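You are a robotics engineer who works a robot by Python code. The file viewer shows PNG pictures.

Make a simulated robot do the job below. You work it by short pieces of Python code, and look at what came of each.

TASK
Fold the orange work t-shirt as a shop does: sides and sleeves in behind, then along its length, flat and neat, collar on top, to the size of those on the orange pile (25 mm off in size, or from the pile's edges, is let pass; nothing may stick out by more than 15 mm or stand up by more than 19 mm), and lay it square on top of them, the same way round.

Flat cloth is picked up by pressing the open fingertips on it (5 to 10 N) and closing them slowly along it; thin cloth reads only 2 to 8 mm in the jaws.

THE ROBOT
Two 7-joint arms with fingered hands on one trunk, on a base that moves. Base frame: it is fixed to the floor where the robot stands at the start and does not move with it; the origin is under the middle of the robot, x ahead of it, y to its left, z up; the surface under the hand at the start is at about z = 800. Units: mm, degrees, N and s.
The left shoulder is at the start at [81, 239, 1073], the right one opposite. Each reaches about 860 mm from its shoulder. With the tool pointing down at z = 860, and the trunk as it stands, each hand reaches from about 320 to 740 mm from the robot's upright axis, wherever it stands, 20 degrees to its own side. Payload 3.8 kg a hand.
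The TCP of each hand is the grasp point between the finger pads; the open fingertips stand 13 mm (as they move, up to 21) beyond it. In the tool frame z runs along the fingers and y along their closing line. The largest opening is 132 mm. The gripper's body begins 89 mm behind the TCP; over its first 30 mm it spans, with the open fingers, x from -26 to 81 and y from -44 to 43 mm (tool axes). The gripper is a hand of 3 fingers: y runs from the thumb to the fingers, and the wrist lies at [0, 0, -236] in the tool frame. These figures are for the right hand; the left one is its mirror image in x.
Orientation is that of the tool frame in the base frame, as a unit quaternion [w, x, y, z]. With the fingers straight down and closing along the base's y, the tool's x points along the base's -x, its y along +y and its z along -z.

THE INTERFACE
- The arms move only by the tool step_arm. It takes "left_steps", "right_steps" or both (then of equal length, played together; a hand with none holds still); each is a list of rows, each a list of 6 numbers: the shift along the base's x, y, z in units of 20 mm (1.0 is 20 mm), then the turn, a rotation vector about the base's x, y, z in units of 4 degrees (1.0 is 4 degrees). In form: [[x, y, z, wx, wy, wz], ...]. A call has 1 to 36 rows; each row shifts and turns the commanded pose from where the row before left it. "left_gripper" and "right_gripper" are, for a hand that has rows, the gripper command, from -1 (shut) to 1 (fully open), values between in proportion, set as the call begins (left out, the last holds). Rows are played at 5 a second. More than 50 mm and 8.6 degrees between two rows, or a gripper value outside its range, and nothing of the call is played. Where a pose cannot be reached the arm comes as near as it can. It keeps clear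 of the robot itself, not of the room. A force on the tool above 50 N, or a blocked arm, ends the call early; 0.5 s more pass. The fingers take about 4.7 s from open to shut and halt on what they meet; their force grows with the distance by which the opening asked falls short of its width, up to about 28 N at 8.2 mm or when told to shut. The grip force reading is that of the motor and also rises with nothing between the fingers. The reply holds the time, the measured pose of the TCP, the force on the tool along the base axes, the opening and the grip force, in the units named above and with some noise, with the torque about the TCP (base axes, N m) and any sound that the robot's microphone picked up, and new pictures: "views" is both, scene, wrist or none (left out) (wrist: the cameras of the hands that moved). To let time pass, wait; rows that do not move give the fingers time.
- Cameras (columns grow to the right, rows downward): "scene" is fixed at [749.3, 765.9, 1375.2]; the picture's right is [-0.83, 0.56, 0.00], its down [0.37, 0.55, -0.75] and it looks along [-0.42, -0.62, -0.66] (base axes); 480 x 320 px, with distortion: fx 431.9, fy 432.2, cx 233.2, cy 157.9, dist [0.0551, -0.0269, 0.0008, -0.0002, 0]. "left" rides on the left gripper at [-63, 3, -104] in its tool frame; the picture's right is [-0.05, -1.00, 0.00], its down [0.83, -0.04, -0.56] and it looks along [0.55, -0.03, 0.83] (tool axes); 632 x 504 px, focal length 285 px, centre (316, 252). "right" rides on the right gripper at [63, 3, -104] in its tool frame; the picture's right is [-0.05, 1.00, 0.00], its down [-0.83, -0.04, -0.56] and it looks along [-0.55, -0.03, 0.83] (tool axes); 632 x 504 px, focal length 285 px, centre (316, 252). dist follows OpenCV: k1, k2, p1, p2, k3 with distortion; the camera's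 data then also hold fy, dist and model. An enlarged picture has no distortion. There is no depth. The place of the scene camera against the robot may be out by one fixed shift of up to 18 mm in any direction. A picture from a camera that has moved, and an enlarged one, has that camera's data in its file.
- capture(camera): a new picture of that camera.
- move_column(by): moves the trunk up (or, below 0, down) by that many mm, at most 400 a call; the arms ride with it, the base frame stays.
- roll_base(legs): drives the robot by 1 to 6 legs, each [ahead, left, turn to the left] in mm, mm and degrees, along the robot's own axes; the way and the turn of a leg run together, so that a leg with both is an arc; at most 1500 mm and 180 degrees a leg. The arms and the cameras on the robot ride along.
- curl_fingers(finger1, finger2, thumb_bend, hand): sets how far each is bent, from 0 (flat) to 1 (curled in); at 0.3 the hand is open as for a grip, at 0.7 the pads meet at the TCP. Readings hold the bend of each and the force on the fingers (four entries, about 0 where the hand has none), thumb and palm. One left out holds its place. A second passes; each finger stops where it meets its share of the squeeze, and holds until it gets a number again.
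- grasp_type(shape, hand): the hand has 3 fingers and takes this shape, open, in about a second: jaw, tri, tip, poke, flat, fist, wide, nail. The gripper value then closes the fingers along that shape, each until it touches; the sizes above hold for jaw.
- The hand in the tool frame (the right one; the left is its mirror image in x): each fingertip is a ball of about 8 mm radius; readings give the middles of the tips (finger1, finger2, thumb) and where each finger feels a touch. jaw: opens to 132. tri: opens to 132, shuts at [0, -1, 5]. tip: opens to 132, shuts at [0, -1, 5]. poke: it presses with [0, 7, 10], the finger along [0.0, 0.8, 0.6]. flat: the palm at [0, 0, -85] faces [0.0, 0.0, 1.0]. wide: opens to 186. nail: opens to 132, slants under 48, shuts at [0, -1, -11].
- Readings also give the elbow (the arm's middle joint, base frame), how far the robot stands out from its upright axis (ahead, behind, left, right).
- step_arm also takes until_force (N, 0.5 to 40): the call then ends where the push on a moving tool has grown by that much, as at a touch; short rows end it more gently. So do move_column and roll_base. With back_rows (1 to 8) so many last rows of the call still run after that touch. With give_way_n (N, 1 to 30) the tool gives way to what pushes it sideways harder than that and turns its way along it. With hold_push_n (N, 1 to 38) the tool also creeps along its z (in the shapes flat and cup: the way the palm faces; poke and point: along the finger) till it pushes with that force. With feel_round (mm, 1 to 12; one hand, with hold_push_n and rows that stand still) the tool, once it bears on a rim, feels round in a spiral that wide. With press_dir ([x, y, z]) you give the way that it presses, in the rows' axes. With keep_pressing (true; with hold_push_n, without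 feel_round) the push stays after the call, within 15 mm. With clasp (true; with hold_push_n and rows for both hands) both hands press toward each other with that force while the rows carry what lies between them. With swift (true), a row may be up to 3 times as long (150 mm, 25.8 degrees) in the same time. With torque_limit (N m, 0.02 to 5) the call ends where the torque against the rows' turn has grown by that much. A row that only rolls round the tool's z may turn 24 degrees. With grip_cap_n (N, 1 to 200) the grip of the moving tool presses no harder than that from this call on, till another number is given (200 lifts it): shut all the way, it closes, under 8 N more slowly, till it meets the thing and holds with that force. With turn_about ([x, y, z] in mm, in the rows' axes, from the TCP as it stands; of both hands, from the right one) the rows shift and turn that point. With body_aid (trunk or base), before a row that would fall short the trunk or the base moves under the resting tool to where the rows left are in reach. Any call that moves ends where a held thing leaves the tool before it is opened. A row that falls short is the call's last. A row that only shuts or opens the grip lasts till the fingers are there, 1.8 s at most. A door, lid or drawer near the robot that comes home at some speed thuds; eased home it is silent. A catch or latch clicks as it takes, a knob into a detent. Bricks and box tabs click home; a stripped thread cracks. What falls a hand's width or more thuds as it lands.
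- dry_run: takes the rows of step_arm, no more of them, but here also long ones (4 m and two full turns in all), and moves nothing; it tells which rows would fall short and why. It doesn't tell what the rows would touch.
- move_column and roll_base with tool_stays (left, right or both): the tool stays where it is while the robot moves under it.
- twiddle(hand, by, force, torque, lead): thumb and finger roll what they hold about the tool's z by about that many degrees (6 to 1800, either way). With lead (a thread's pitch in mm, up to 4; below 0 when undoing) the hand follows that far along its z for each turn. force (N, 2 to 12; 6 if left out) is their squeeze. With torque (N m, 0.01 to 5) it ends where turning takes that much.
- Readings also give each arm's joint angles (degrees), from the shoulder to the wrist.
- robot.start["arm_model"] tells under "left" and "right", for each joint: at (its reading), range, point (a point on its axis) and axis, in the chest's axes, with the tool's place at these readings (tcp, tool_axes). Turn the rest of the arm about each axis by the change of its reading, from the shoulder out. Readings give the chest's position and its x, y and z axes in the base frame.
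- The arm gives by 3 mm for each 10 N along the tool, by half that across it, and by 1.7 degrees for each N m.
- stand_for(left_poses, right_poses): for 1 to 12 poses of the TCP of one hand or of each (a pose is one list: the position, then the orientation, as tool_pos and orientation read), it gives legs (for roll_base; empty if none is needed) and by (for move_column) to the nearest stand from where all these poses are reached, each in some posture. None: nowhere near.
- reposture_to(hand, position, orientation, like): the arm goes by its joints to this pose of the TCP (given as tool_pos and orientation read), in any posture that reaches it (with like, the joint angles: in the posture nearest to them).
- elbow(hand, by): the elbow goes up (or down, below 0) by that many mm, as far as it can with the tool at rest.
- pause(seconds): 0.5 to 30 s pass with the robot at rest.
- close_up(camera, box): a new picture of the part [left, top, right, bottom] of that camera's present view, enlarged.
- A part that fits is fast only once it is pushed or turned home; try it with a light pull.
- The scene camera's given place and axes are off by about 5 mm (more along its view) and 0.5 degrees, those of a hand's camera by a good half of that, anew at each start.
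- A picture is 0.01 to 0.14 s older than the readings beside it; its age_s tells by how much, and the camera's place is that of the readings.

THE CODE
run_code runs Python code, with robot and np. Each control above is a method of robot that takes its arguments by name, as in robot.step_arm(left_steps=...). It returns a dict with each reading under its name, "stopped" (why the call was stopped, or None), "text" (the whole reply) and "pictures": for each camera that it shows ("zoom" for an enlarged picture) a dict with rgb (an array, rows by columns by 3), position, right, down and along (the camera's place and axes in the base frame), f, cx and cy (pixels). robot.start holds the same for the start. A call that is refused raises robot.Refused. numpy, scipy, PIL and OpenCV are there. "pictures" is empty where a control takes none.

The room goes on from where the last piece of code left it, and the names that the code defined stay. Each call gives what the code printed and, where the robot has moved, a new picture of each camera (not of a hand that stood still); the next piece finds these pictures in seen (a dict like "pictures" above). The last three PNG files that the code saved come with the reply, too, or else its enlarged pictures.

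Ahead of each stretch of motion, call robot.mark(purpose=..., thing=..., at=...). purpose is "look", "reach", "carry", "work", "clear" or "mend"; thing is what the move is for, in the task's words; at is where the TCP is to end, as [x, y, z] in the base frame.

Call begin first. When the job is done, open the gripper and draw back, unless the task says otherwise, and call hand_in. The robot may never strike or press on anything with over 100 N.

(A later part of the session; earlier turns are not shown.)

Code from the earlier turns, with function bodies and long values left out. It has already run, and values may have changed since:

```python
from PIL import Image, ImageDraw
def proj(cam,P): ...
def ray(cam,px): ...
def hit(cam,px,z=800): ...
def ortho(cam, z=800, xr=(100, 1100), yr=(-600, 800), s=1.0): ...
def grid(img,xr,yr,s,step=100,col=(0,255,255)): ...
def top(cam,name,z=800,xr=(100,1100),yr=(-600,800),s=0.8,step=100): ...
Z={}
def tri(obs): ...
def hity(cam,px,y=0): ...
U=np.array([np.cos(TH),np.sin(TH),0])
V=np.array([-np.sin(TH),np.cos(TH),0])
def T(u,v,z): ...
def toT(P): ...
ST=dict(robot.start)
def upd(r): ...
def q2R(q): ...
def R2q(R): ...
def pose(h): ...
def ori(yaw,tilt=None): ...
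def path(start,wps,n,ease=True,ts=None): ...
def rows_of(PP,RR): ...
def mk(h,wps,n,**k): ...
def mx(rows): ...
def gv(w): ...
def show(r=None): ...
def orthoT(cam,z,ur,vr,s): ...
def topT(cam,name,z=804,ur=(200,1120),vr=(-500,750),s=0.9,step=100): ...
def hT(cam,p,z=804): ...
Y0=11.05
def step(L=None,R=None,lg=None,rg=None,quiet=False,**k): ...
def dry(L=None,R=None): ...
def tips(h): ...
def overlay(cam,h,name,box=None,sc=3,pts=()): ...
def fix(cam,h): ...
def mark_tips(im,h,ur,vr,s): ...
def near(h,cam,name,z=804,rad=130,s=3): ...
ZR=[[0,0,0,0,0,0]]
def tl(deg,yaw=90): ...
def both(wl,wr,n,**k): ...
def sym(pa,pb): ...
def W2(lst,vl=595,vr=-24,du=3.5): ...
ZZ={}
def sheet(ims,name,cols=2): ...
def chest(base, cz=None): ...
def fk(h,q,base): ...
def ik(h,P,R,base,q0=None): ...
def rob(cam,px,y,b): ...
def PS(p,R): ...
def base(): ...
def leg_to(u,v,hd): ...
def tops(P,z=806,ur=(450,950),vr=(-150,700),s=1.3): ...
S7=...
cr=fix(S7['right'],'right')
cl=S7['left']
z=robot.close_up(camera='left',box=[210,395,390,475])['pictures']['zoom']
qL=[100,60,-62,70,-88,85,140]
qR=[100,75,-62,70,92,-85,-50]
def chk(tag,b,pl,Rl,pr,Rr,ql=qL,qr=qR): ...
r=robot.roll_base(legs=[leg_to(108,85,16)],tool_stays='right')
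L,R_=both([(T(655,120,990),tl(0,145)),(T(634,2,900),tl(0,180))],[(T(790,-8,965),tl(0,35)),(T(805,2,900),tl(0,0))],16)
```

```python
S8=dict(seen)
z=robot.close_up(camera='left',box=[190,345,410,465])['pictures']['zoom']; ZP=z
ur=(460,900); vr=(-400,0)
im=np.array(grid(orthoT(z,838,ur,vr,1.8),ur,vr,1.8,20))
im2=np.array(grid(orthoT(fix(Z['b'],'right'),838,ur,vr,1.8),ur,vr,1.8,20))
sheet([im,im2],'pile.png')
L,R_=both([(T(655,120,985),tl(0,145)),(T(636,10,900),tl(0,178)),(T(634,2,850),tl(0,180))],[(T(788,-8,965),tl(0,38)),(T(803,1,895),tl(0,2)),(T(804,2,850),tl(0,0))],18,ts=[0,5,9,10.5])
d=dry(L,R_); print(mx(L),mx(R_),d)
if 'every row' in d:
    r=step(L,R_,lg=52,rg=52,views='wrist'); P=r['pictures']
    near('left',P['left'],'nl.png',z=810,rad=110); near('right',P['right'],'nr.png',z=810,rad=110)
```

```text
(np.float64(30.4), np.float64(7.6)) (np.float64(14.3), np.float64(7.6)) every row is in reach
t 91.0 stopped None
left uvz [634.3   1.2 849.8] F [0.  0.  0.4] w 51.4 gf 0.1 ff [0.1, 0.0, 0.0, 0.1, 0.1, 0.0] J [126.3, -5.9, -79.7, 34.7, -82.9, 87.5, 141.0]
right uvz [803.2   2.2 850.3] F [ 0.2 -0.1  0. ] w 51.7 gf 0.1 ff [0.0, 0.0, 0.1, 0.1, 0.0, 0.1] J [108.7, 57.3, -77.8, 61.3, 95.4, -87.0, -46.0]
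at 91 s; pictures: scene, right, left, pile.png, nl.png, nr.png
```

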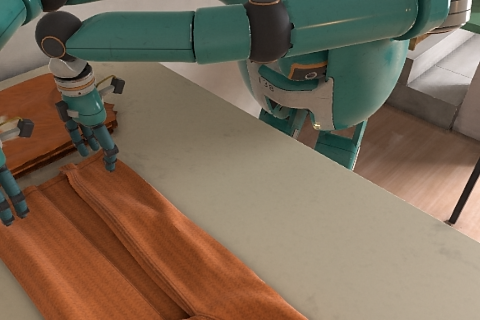

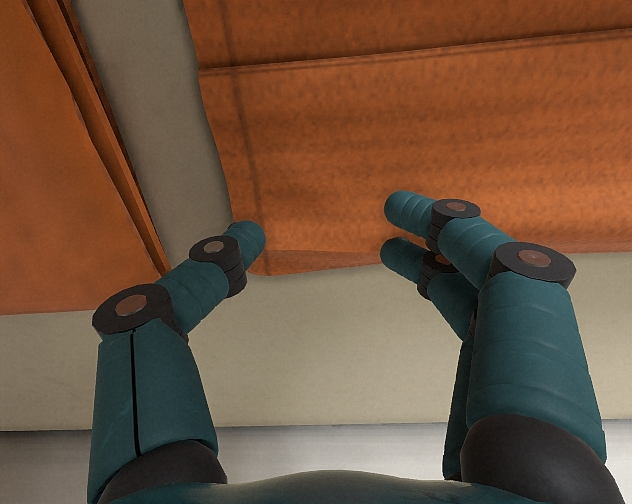

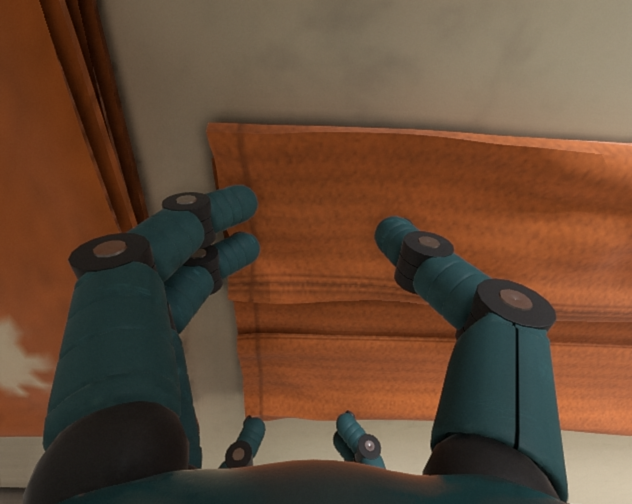

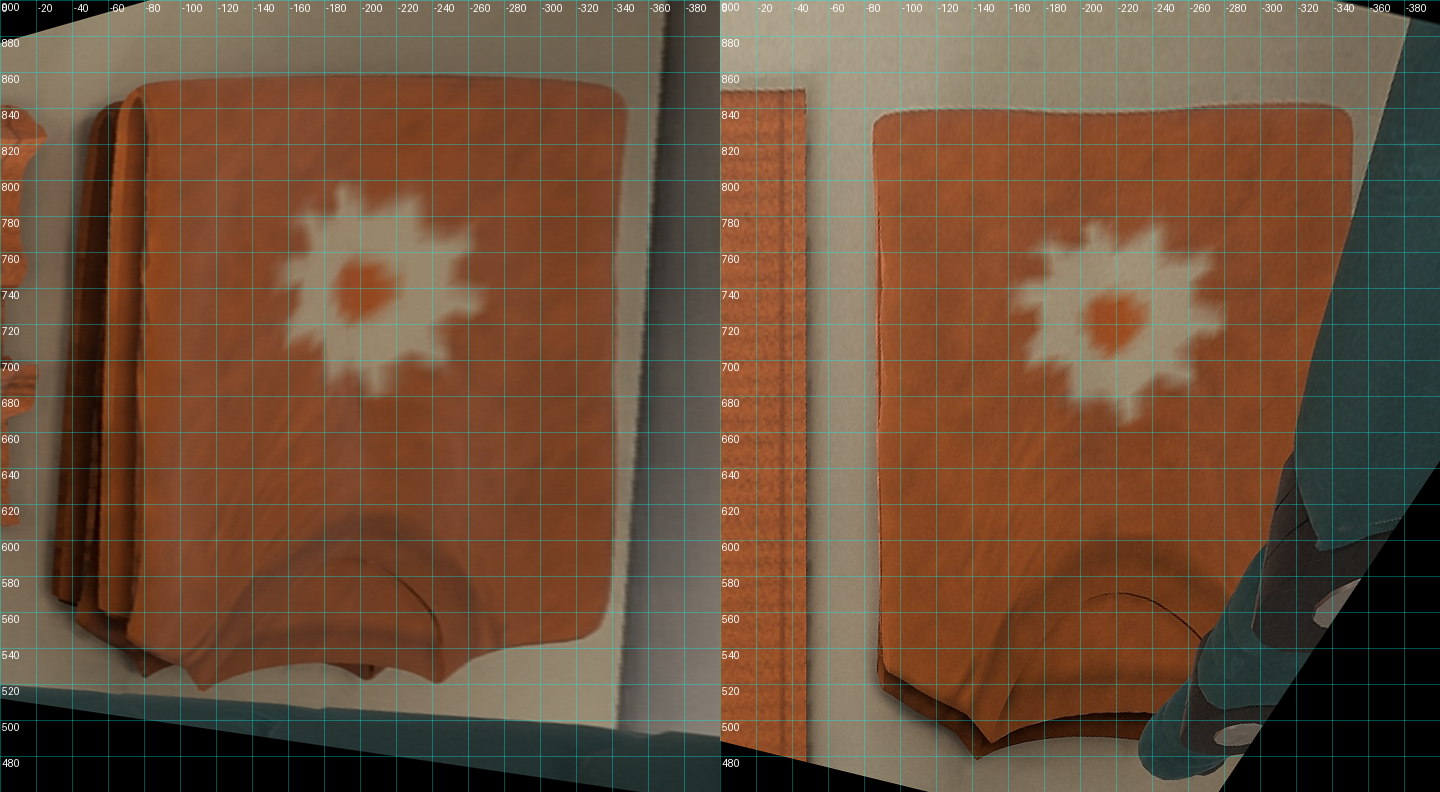

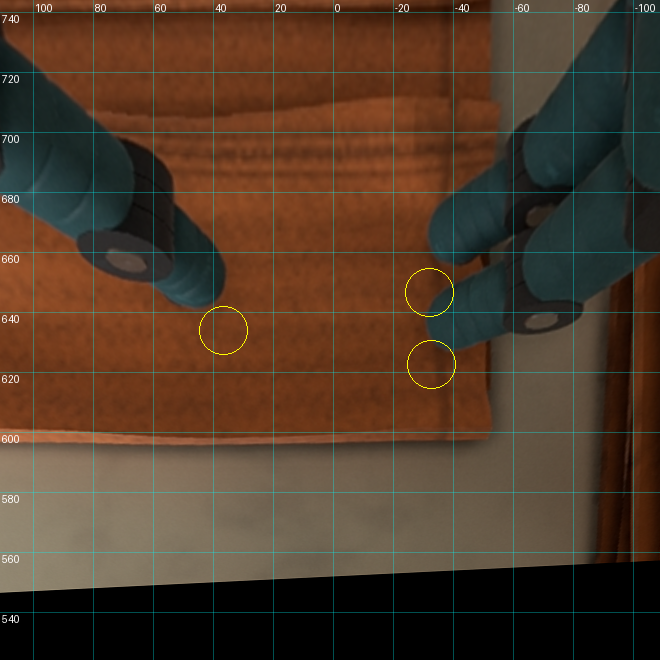

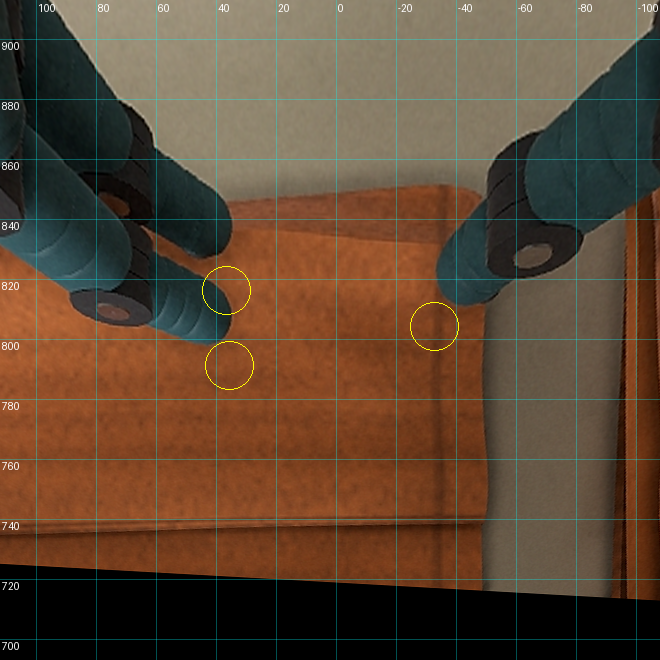

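```python
L,R_=both([(T(640,-5,823),tl(0,180))],[(T(802,-4,823),tl(0,0))],4)
r=step(L,R_,quiet=True)
r=step(ZR*4,ZR*4,hold_push_n=8)
robot.mark(purpose='work',thing='orange work t-shirt: pinch the hem',at=[float(x) for x in ST['left_tool_pos']])
r=step(ZR*10,ZR*10,lg=0,rg=0,hold_push_n=8)
print(ST['left_fingertips'],ST['right_fingertips'])
def zooms(box=[200,130,440,320]):
    for h in('left','right'):
        ZZ[h]=robot.close_up(camera=h,box=box)['pictures']['zoom']
    sheet([ZZ['left']['rgb'],ZZ['right']['rgb']],'s1.png')
zooms([180,90,460,330])
```

```text
t 93.3 stopped None
left uvz [639.3  -4.6 820.7] F [-0.5  0.2  8.7] w 52.1 gf 0.1 ff [0.0, 0.0, 0.0, 0.0, 0.0, 0.0] J [124.3, -11.2, -80.8, 25.6, -83.7, 85.3, 136.8]
right uvz [802.4  -3.7 819. ] F [ 0.9 -0.2  6.5] w 52.5 gf 0.1 ff [0.0, 0.0, 0.1, 0.0, 0.0, 0.1] J [105.3, 57.2, -77.6, 61.8, 94.1, -83.9, -46.6]
t 98.6 stopped None
left uvz [639.7  -4.3 820.6] F [ 0.4 -0.6  7.7] w 3.6 gf 28.0 ff [0.0, 0.0, 0.0, 0.0, 0.0, 0.0] J [124.4, -11.5, -80.8, 24.9, -83.7, 85.4, 136.5]
right uvz [802.3  -3.  819.4] F [-0.4  0.7  7.9] w 3.6 gf 27.8 ff [0.1, 0.1, 0.0, 0.0, 0.1, 0.0] J [105.3, 57.1, -77.4, 61.8, 94.0, -84.0, -46.7]
[[-12.2, 4.1, 5.6], [11.7, 4.9, 3.5], [-0.2, -14.5, 3.6]] [[11.9, 6.1, 5.2], [-11.6, 5.0, 5.3], [-0.1, -14.9, 4.2]]
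at 99 s; pictures: scene, right, left, s1.png
```

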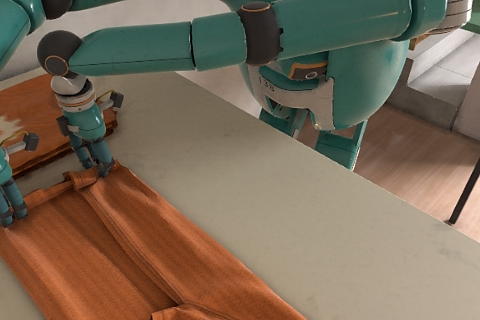

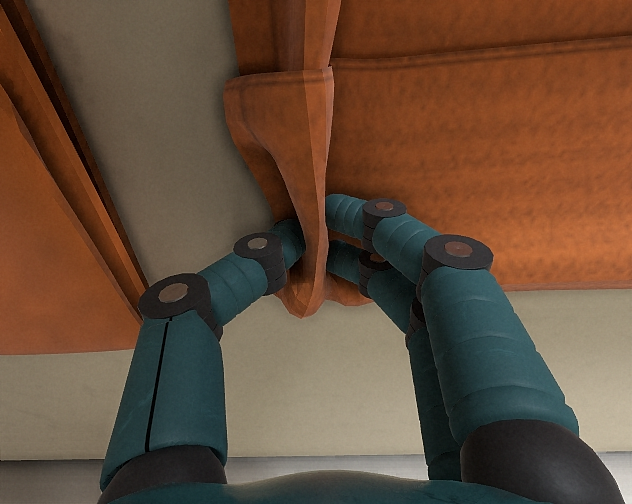

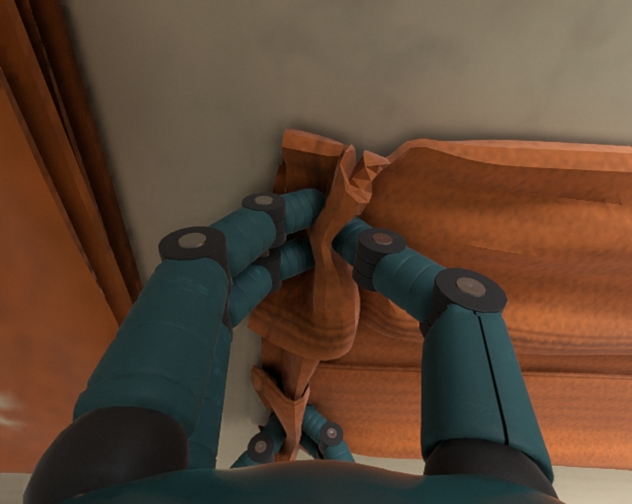

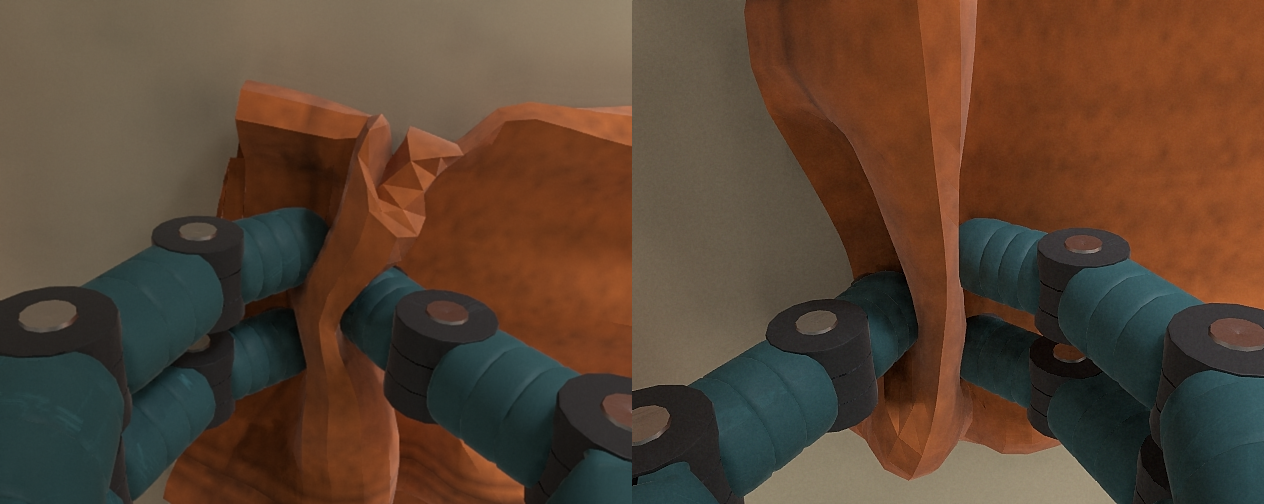

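```python
robot.mark(purpose='work',thing='orange work t-shirt: fold the hem up to the shoulders',at=[float(x) for x in T(645,560,840)])
L,R_=both([(T(640,14,890),tl(0,180)),(T(640,50,950),tl(0,180)),(T(640,95,988),tl(0,180))],[(T(802,15,889),tl(0,0)),(T(802,51,949),tl(0,0)),(T(802,96,987),tl(0,0))],12)
d=dry(L,R_); print(mx(L),d)
if 'every row' in d: r=step(L,R_)
```

```text
(np.float64(21.6), np.float64(0.1)) every row is in reach
t 101.6 stopped None
left uvz [639.7  94.4 983.9] F [ 0.1 -0.3 -0.2] w 2.9 gf 27.8 ff [0.0, 0.0, 0.0, 0.1, 0.0, 0.0] J [133.8, 14.2, -74.5, 51.6, -77.6, 98.4, 142.0]
right uvz [802.2  94.5 982.2] F [-0.6  0.1 -0.4] w 3.6 gf 28.2 ff [0.0, 0.0, 0.0, 0.0, 0.0, 0.0] J [124.6, 41.3, -76.0, 38.9, 95.9, -101.5, -48.4]
at 102 s; pictures: scene, right, left
```

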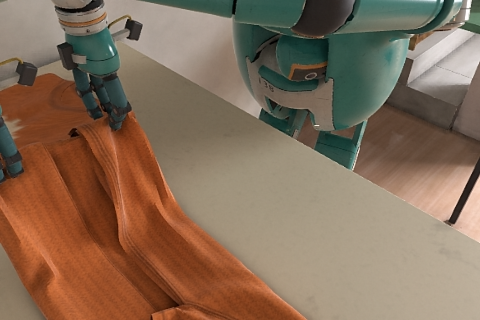

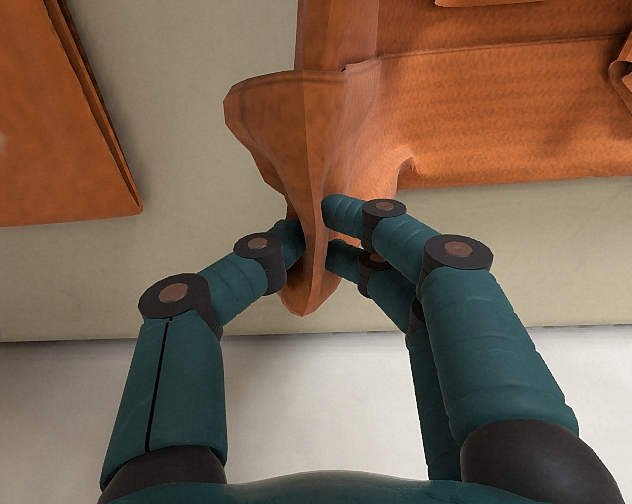

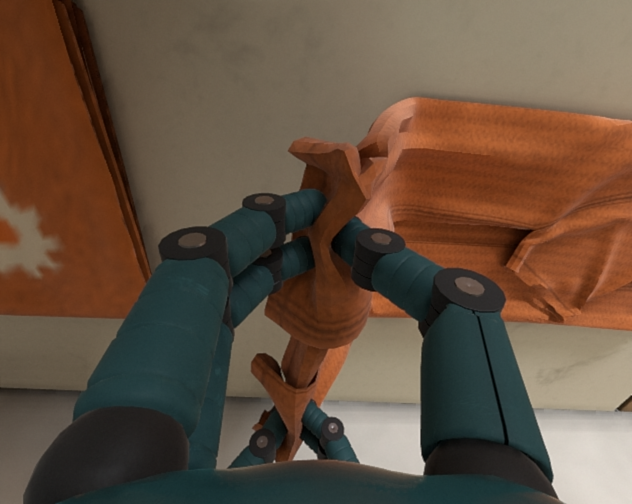

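```python
print('armpit now',hT(seen['left'],(531,229),820),'before',hT(S8['left'],(348,122),820))
b=base()
r=robot.roll_base(legs=[leg_to(b[0]+2,b[1]+345,b[2])]); show(r); print(base())
```

```text
armpit now [714. 330. 820.] before [715. 356. 820.]
t 105.8 stopped None
left uvz [643.7 445.6 983.5] F [-0.  -0.1 -0.2] w 2.9 gf 27.8 ff [0.1, 0.0, 0.1, 0.0, 0.1, 0.1] J [133.8, 14.1, -74.5, 51.6, -77.6, 98.4, 142.0]
right uvz [806.  446.6 981.6] F [-0.1  0.  -0.4] w 3.6 gf 28.0 ff [0.1, 0.0, 0.0, 0.1, 0.0, 0.0] J [124.6, 41.3, -76.1, 39.0, 95.9, -101.5, -48.4]
(np.float64(106.5), np.float64(433.1), 16.1)
at 106 s; pictures: scene, right, left
```

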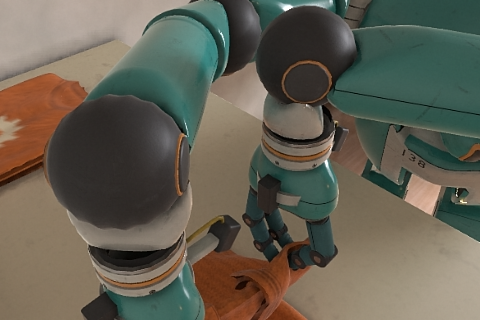

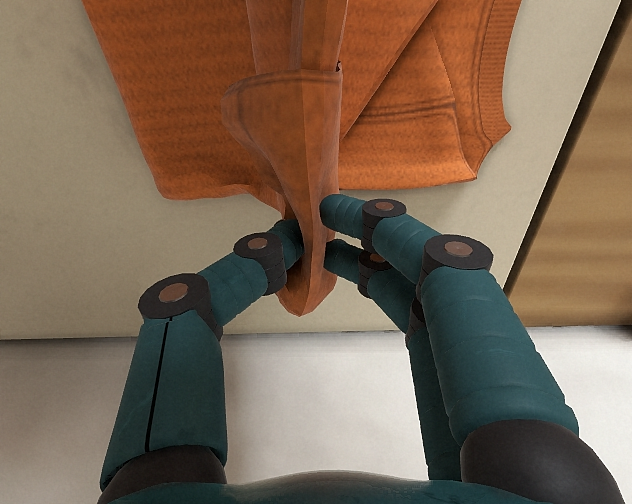

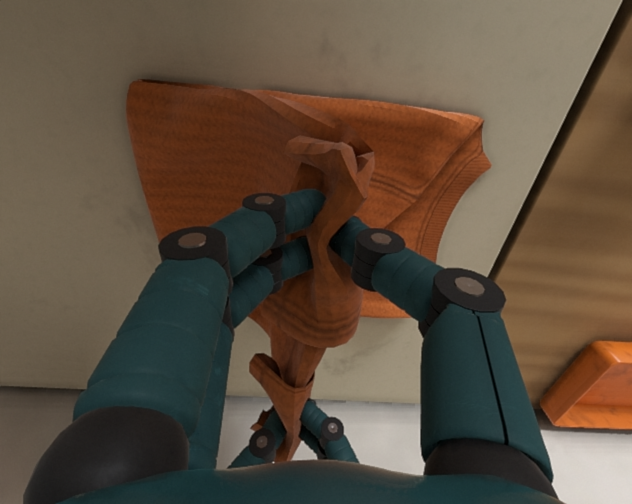

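```python
S9=P=dict(seen)
def tops(P,z=810,ur=(540,920),vr=(180,700),s=1.7,keys=('right','left'),step=20,name='tops.png',cols=1):
    ims=[np.array(grid(orthoT(fix(P[k],k),z,ur,vr,s),ur,vr,s,step)) for k in keys if k in P]
    sheet(ims,name,cols=cols)
tops(P)
```

```text
at 106 s; pictures: tops.png
```

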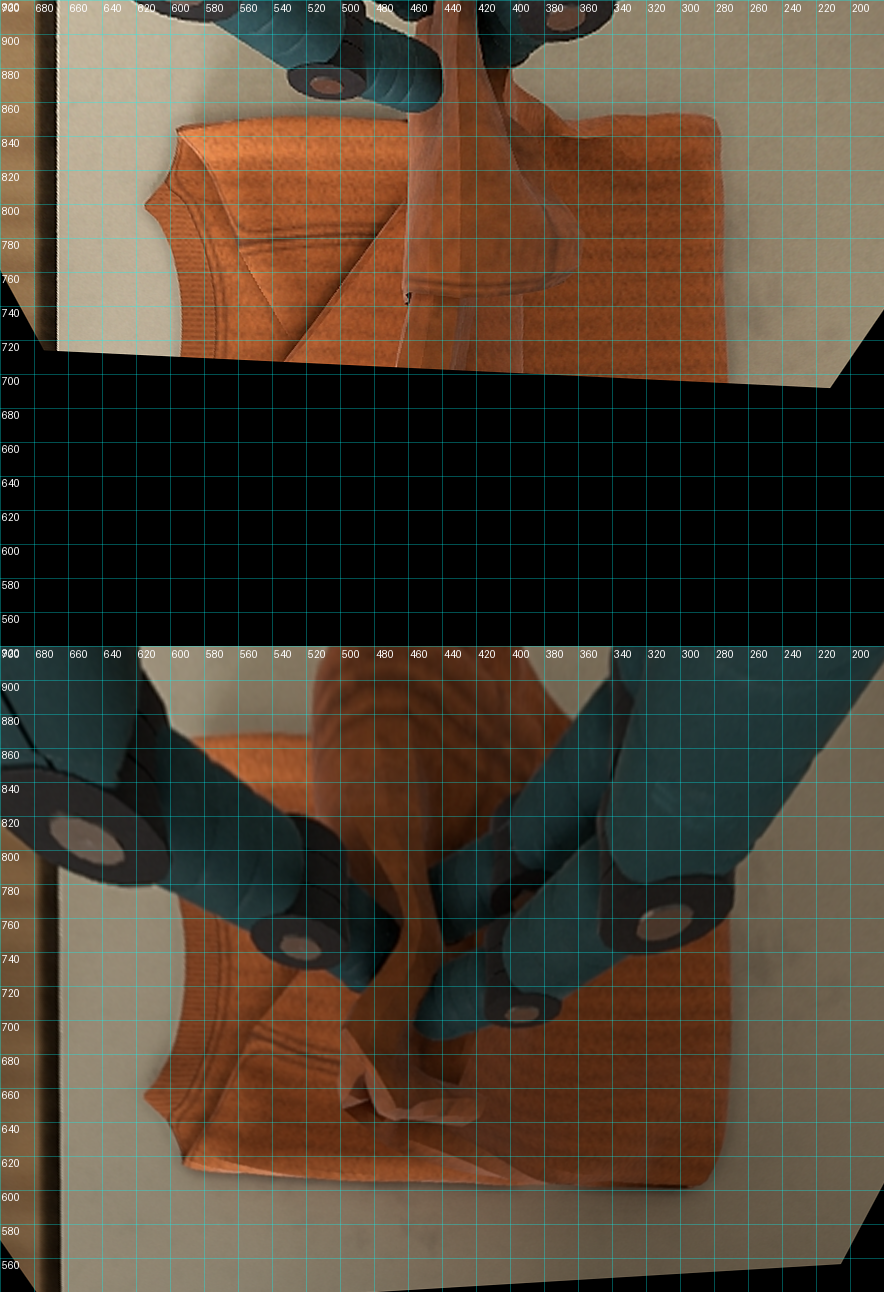

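```python
def tv(deg,yaw,fw=0): return ori(Y0+yaw,tilt=-deg*U-fw*V)   # positive deg: fingers point toward -v
print(toT(tv(15,0).apply([0,0,1])))
L,R_=both([(T(644,400,1005),tv(9,180)),(T(644,352,1020),tv(17,180))],[(T(806,401,1004),tv(7,0)),(T(806,353,1019),tv(12,0))],8)
d=dry(L,R_); print(mx(L),d)
if 'every row' in d:
    r=step(L,R_,views='both'); P=r['pictures']; tops(P,ur=(560,900),vr=(160,660))
```

```text
[ 1.18178319e-17 -2.58819045e-01 -9.65925826e-01]
(np.float64(15.8), np.float64(2.9)) every row is in reach
t 109.1 stopped None
left uvz [ 644.   351.1 1020.4] F [ 0.2 -0.2  0. ] w 3.1 gf 27.7 ff [0.1, 0.0, 0.1, 0.0, 0.0, 0.1] J [135.3, 7.9, -66.6, 42.2, -72.6, 90.5, 140.6]
right uvz [ 805.7  353.1 1018.5] F [ 0.   0.  -0.8] w 4.0 gf 27.7 ff [0.0, 0.1, 0.0, 0.0, 0.0, 0.0] J [127.2, 48.5, -79.2, 44.1, 89.8, -110.7, -52.3]
at 109 s; pictures: scene, right, left, tops.png
```

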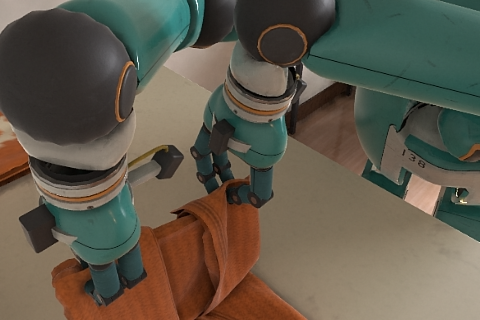

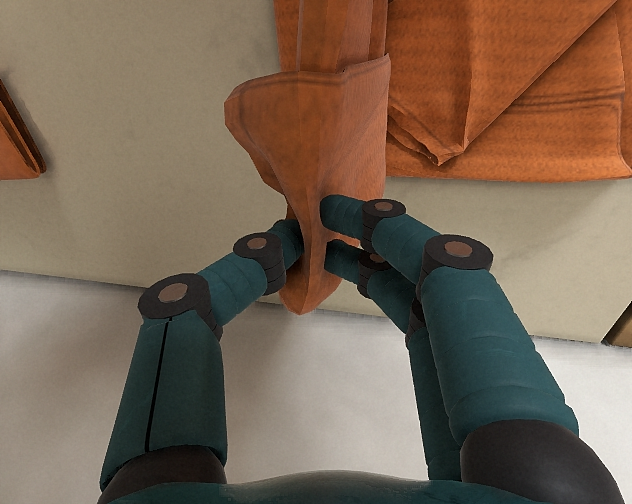

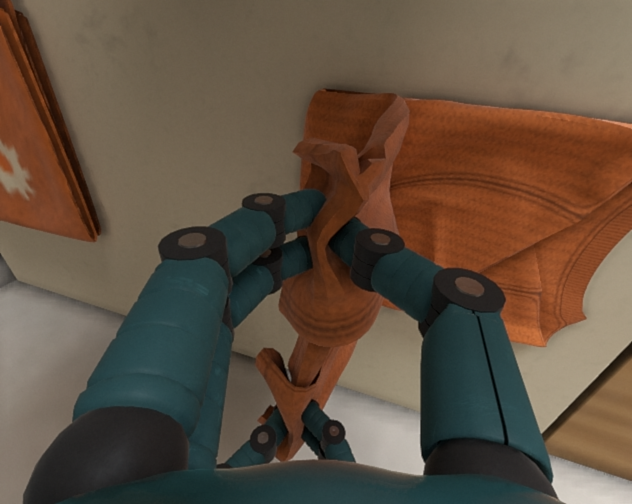

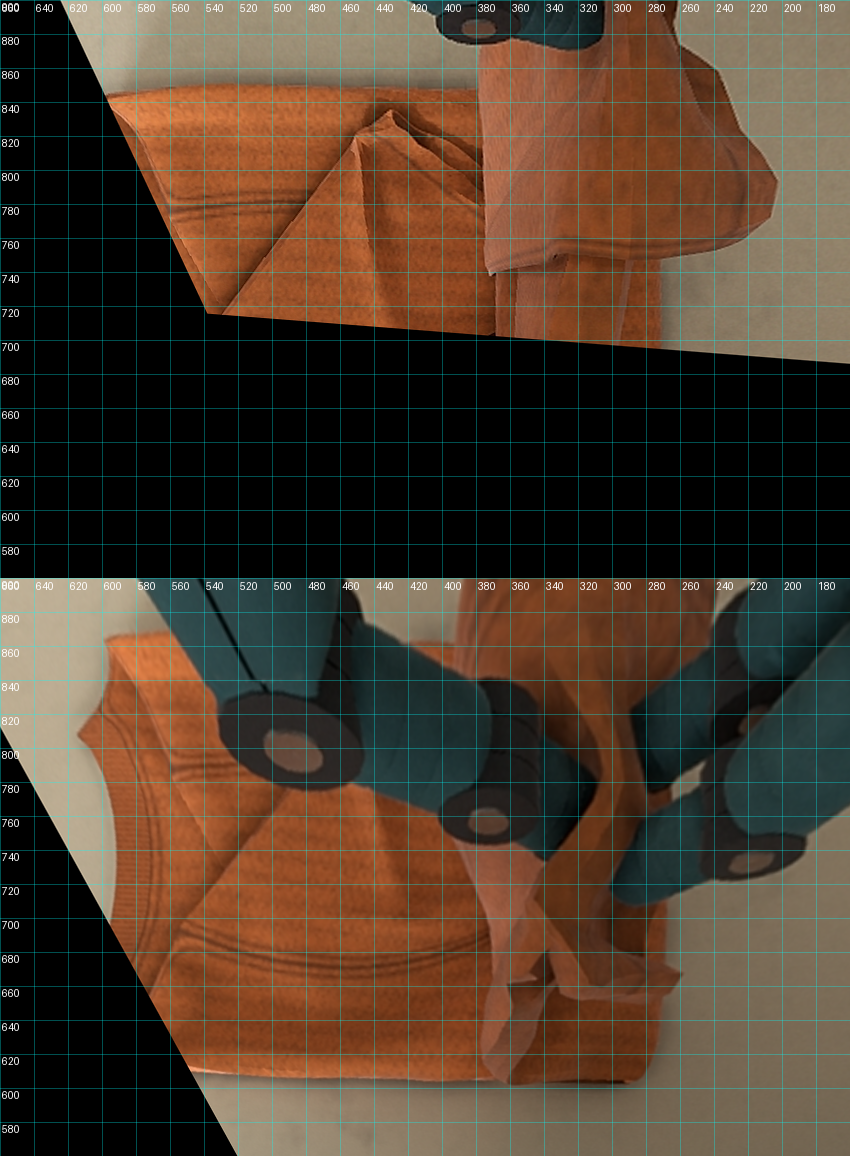

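```python
robot.mark(purpose='work',thing='orange work t-shirt: set the cross fold to the length of the pile',at=[float(x) for x in T(644,244,1048)])
wl=[(T(644,305,1062),tv(26,180,6)),(T(644,266,1078),tv(33,180,10)),(T(644,240,1050),tv(35,180,10))]
wr=[(T(806,306,1061),tv(12,0,8)),(T(806,267,1077),tv(14,0,14)),(T(806,241,1049),tv(14,0,14))]
L,R_=both(wl,wr,12)
d=dry(L,R_); print(mx(L),d)
if 'every row' in d:
    r=step(L,R_,views='both'); P=r['pictures']; tops(P,ur=(560,900),vr=(160,660))
```

```text
(np.float64(15.7), np.float64(2.8)) every row is in reach
t 112.3 stopped None
left uvz [ 643.6  240.2 1049.4] F [ 0.2 -0.1  0.7] w 3.1 gf 27.8 ff [0.0, 0.0, 0.0, 0.1, 0.1, 0.1] J [134.4, 5.4, -63.3, 50.3, -76.2, 68.6, 149.2]
right uvz [ 805.6  240.5 1049. ] F [-0.4 -0.  -0.2] w 4.0 gf 28.3 ff [0.0, 0.0, 0.0, 0.0, 0.0, 0.1] J [127.0, 73.0, -78.9, 74.5, 84.8, -103.9, -47.2]
at 113 s; pictures: scene, right, left, tops.png
```

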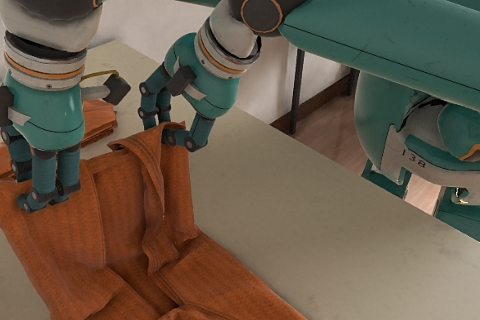

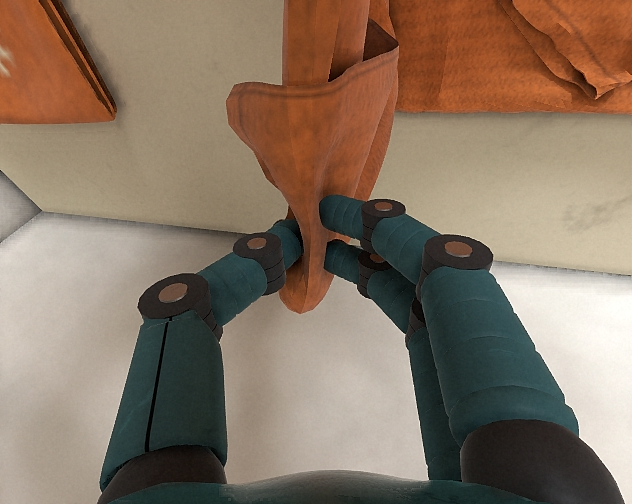

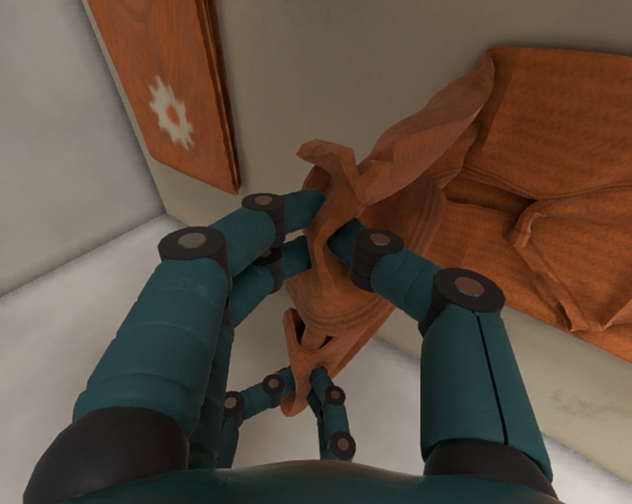

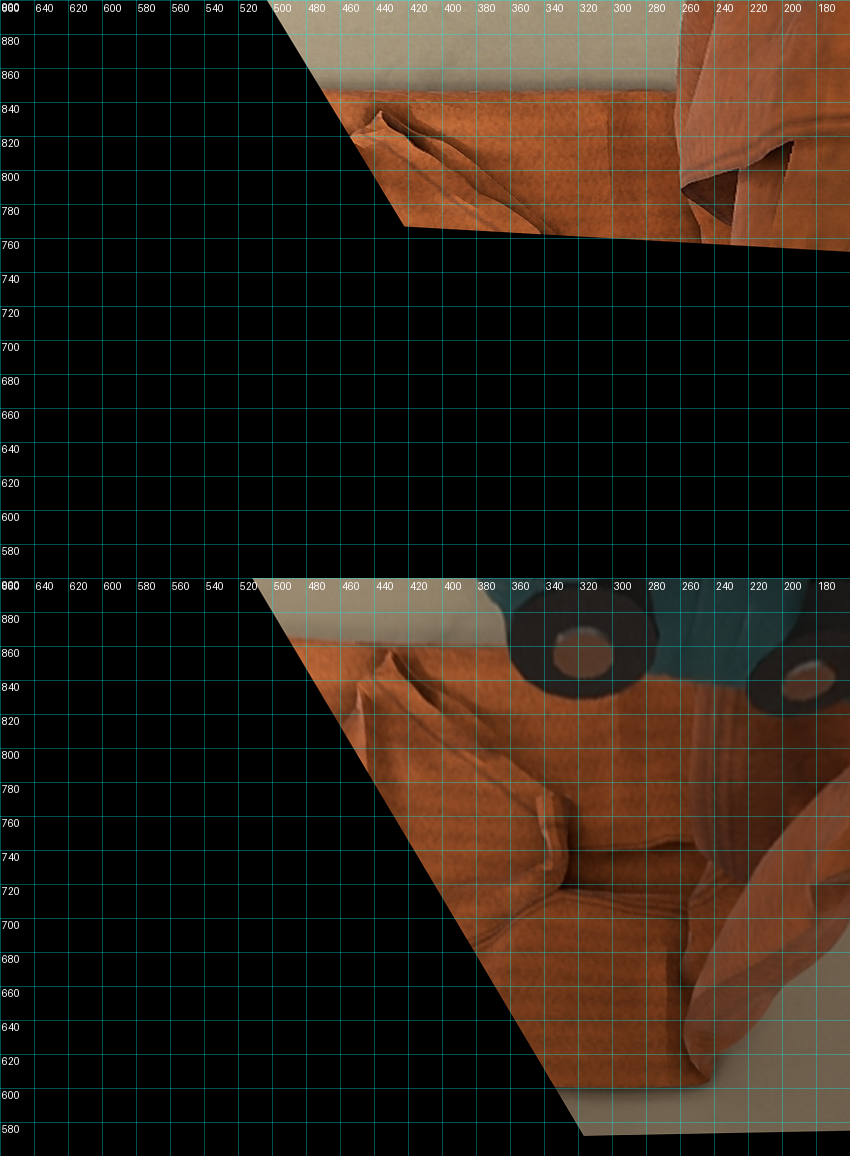

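```python
robot.mark(purpose='work',thing='orange work t-shirt: fold the hem up to the shoulders',at=[float(x) for x in T(644,500,845)])
wl=[(T(644,305,1035),tv(26,180,6)),(T(644,372,998),tv(17,180,2)),(T(644,415,962),tv(12,180,0)),(T(644,452,910),tv(8,180,0))]
wr=[(T(806,306,1034),tv(12,0,9)),(T(806,373,997),tv(9,0,5)),(T(806,416,961),tv(6,0,3)),(T(806,453,909),tv(4,0,3))]
L,R_=both(wl,wr,16)
d=dry(L,R_); print(mx(L),d)
if 'every row' in d:
    r=step(L,R_,views='both'); P=r['pictures']; tops(P,z=815,ur=(560,900),vr=(180,680))
```

```text
(np.float64(21.2), np.float64(2.7)) every row is in reach
t 116.4 stopped None
left uvz [643.9 451.7 910.1] F [ 0.1 -0.1  0.1] w 3.1 gf 27.9 ff [0.0, 0.0, 0.0, 0.0, 0.0, 0.1] J [124.3, 20.7, -75.7, 64.1, -78.4, 86.3, 144.3]
right uvz [806.3 452.7 908.4] F [-0.2 -0.2 -0.4] w 3.8 gf 28.0 ff [0.0, 0.0, 0.0, 0.0, 0.0, 0.0] J [118.6, 41.8, -78.3, 48.7, 91.7, -94.3, -41.4]
at 117 s; pictures: scene, right, left, tops.png
```

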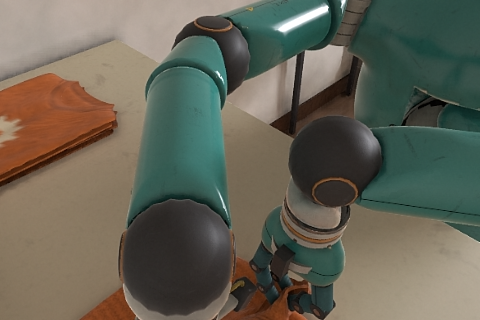

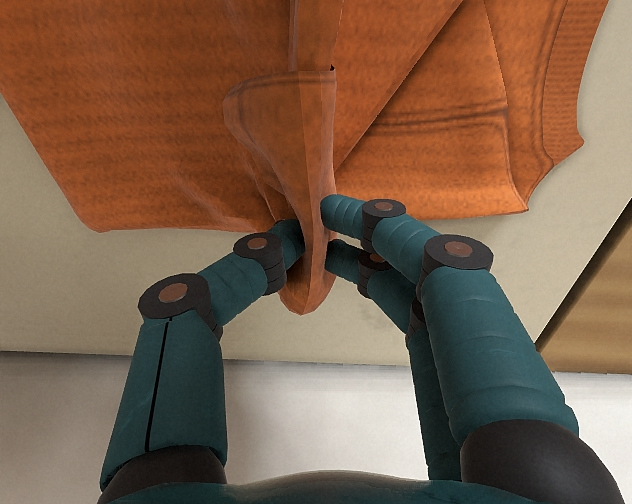

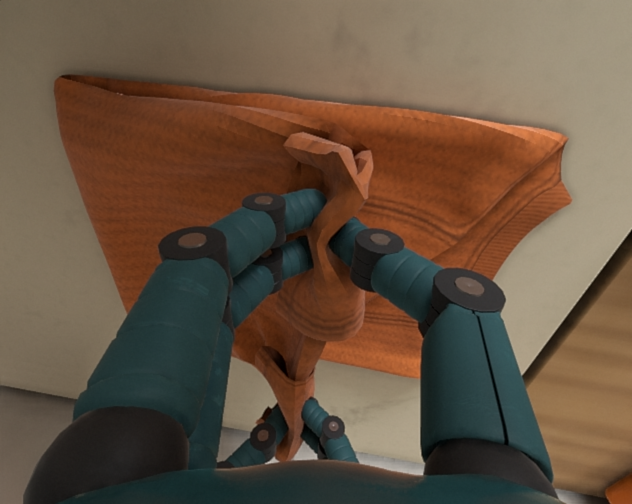

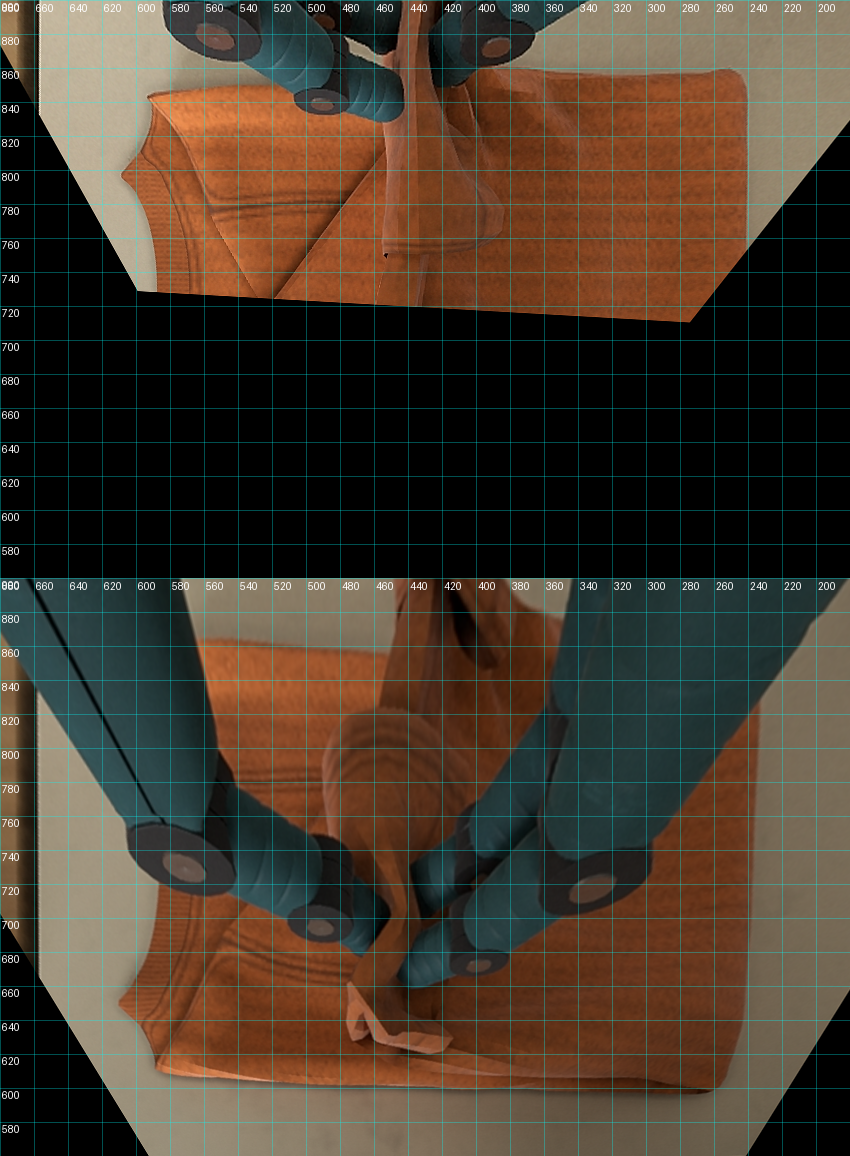

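```python
wl=[(T(642,478,876),tv(6,180,0)),(T(640,495,852),tv(5,180,0))]
wr=[(T(804,479,875),tv(3,0,3)),(T(802,497,851),tv(2,0,3))]
L,R_=both(wl,wr,8)
d=dry(L,R_); print(mx(L),d)
if 'every row' in d:
    r=step(L,R_,views='both'); P=r['pictures']; tops(P,z=818,ur=(560,900),vr=(180,680))
```

```text
(np.float64(11.4), np.float64(0.5)) every row is in reach
t 118.8 stopped None
left uvz [639.8 494.9 851.8] F [ 0.  -0.8  0.3] w 3.1 gf 28.2 ff [0.0, 0.0, 0.1, 0.1, 0.0, 0.1] J [118.9, 25.5, -79.5, 71.4, -82.7, 82.6, 145.0]
right uvz [801.5 496.9 851.2] F [-0.2 -0.3  0.2] w 3.8 gf 28.0 ff [0.0, 0.0, 0.0, 0.0, 0.0, 0.0] J [114.3, 35.1, -77.5, 44.4, 89.7, -88.4, -39.8]
at 119 s; pictures: scene, right, left, tops.png
```

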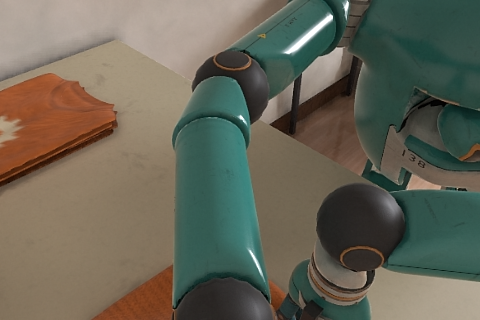

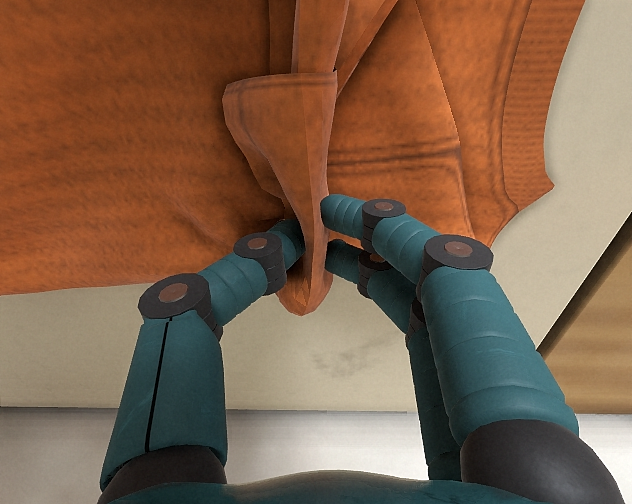

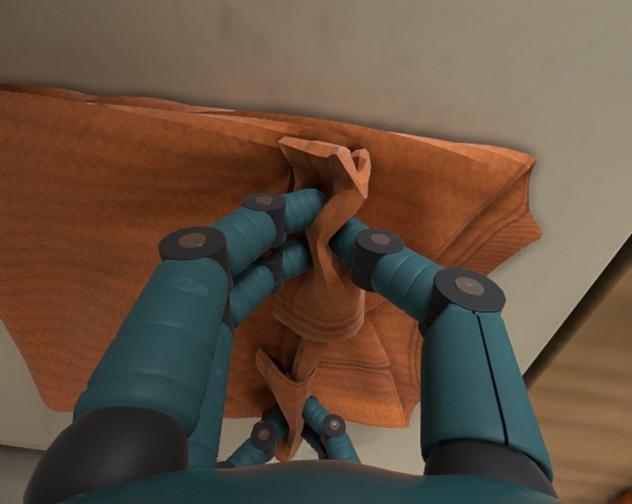

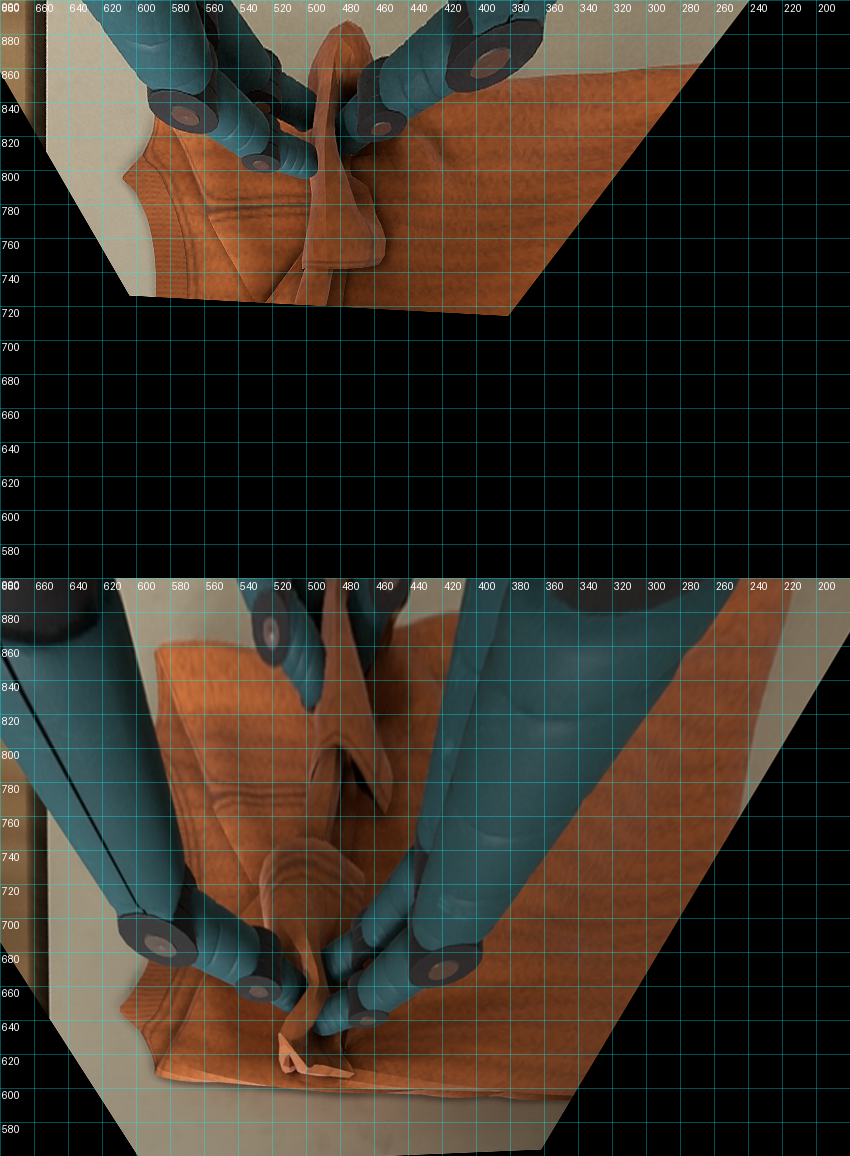

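```python
L,R_=both([(T(640,504,843),tv(2,180,0))],[(T(802,508,843),tv(0,0,3))],4)
d=dry(L,R_); print(d)
r=step(L,R_,until_force=4)
robot.mark(purpose='work',thing='orange work t-shirt: let the hem go and smooth it',at=[float(x) for x in T(640,615,850)])
r=step(ZR*5,ZR*5,lg=38,rg=38)
wl=[(T(640,540,849),tv(-8,180,0)),(T(640,585,848),tv(-16,180,0)),(T(640,622,848),tv(-20,180,0)),(T(640,630,885),tv(-20,180,0))]
wr=[(T(802,542,849),tv(-9,0,4)),(T(802,587,848),tv(-17,0,6)),(T(802,624,848),tv(-22,0,8)),(T(800,630,885),tv(-22,0,9))]
L,R_=both(wl,wr,14); print(mx(L),dry(L,R_))
```

```text
every row is in reach
t 123.6 stopped None
left uvz [640.6 503.9 843.3] F [ 0.1 -0.6  0.6] w 3.1 gf 28.4 ff [0.0, 0.0, 0.0, 0.1, 0.0, 0.0] J [119.2, 24.7, -81.1, 70.3, -83.6, 83.9, 144.9]
right uvz [802.5 508.5 843.4] F [ 0.  -0.4  0.1] w 3.8 gf 27.9 ff [0.0, 0.0, 0.1, 0.1, 0.0, 0.0] J [113.7, 33.5, -76.6, 42.0, 89.8, -86.9, -40.7]
t 125.8 stopped None
left uvz [640.6 504.1 843.3] F [-0.2  0.   0.4] w 29.0 gf 0.6 ff [0.1, 0.0, 0.0, 0.0, 0.0, 0.1] J [119.2, 24.7, -81.1, 70.3, -83.6, 83.9, 144.8]
right uvz [802.7 508.6 843.5] F [ 0.2 -0.1 -0.1] w 39.7 gf 0.0 ff [0.0, 0.0, 0.1, 0.0, 0.1, 0.1] J [113.7, 33.5, -76.6, 42.1, 89.9, -86.8, -40.7]
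(np.float64(18.3), np.float64(2.8)) every row is in reach
at 126 s; pictures: scene, right, left
```

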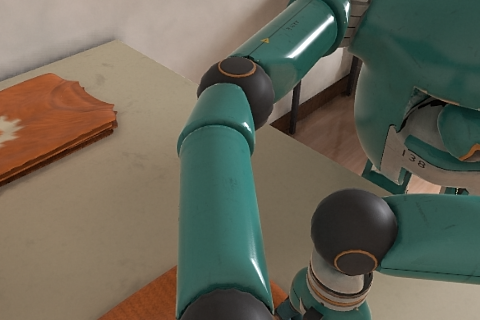

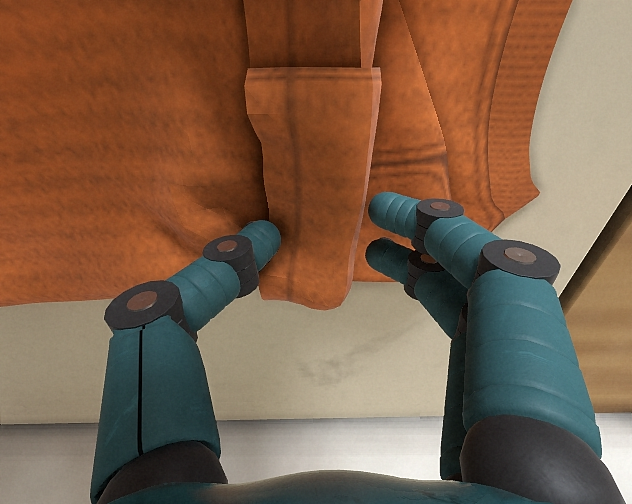

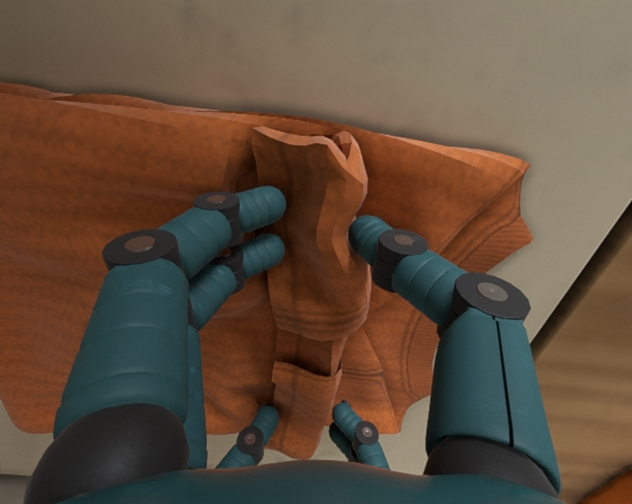

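```python
up=[[0,0,0.1,0,0,0]]*2
r=step(up+ZR*5,up+ZR*5,lg=80,rg=80); print(ST['left_fingertips'],ST['right_fingertips'])
zooms([150,60,480,400])
```

```text
t 130.6 stopped None
left uvz [640.6 504.4 847.4] F [-0.2 -0.1  0.2] w 78.5 gf 0.2 ff [0.0, 0.1, 0.0, 0.0, 0.0, 0.0] J [119.5, 24.8, -80.9, 70.4, -83.4, 84.2, 144.8]
right uvz [802.6 508.4 847.6] F [ 0.1  0.2 -0.4] w 78.1 gf 0.1 ff [0.0, 0.0, 0.0, 0.0, 0.0, 0.1] J [114.0, 33.6, -76.5, 42.1, 89.9, -87.2, -40.7]
[[-12.6, 48.5, 5.0], [11.7, 47.9, 5.0], [0.3, -48.5, 4.4]] [[11.8, 48.3, 5.0], [-12.7, 48.0, 5.1], [0.3, -49.5, 4.2]]
at 131 s; pictures: scene, right, left, s1.png
```

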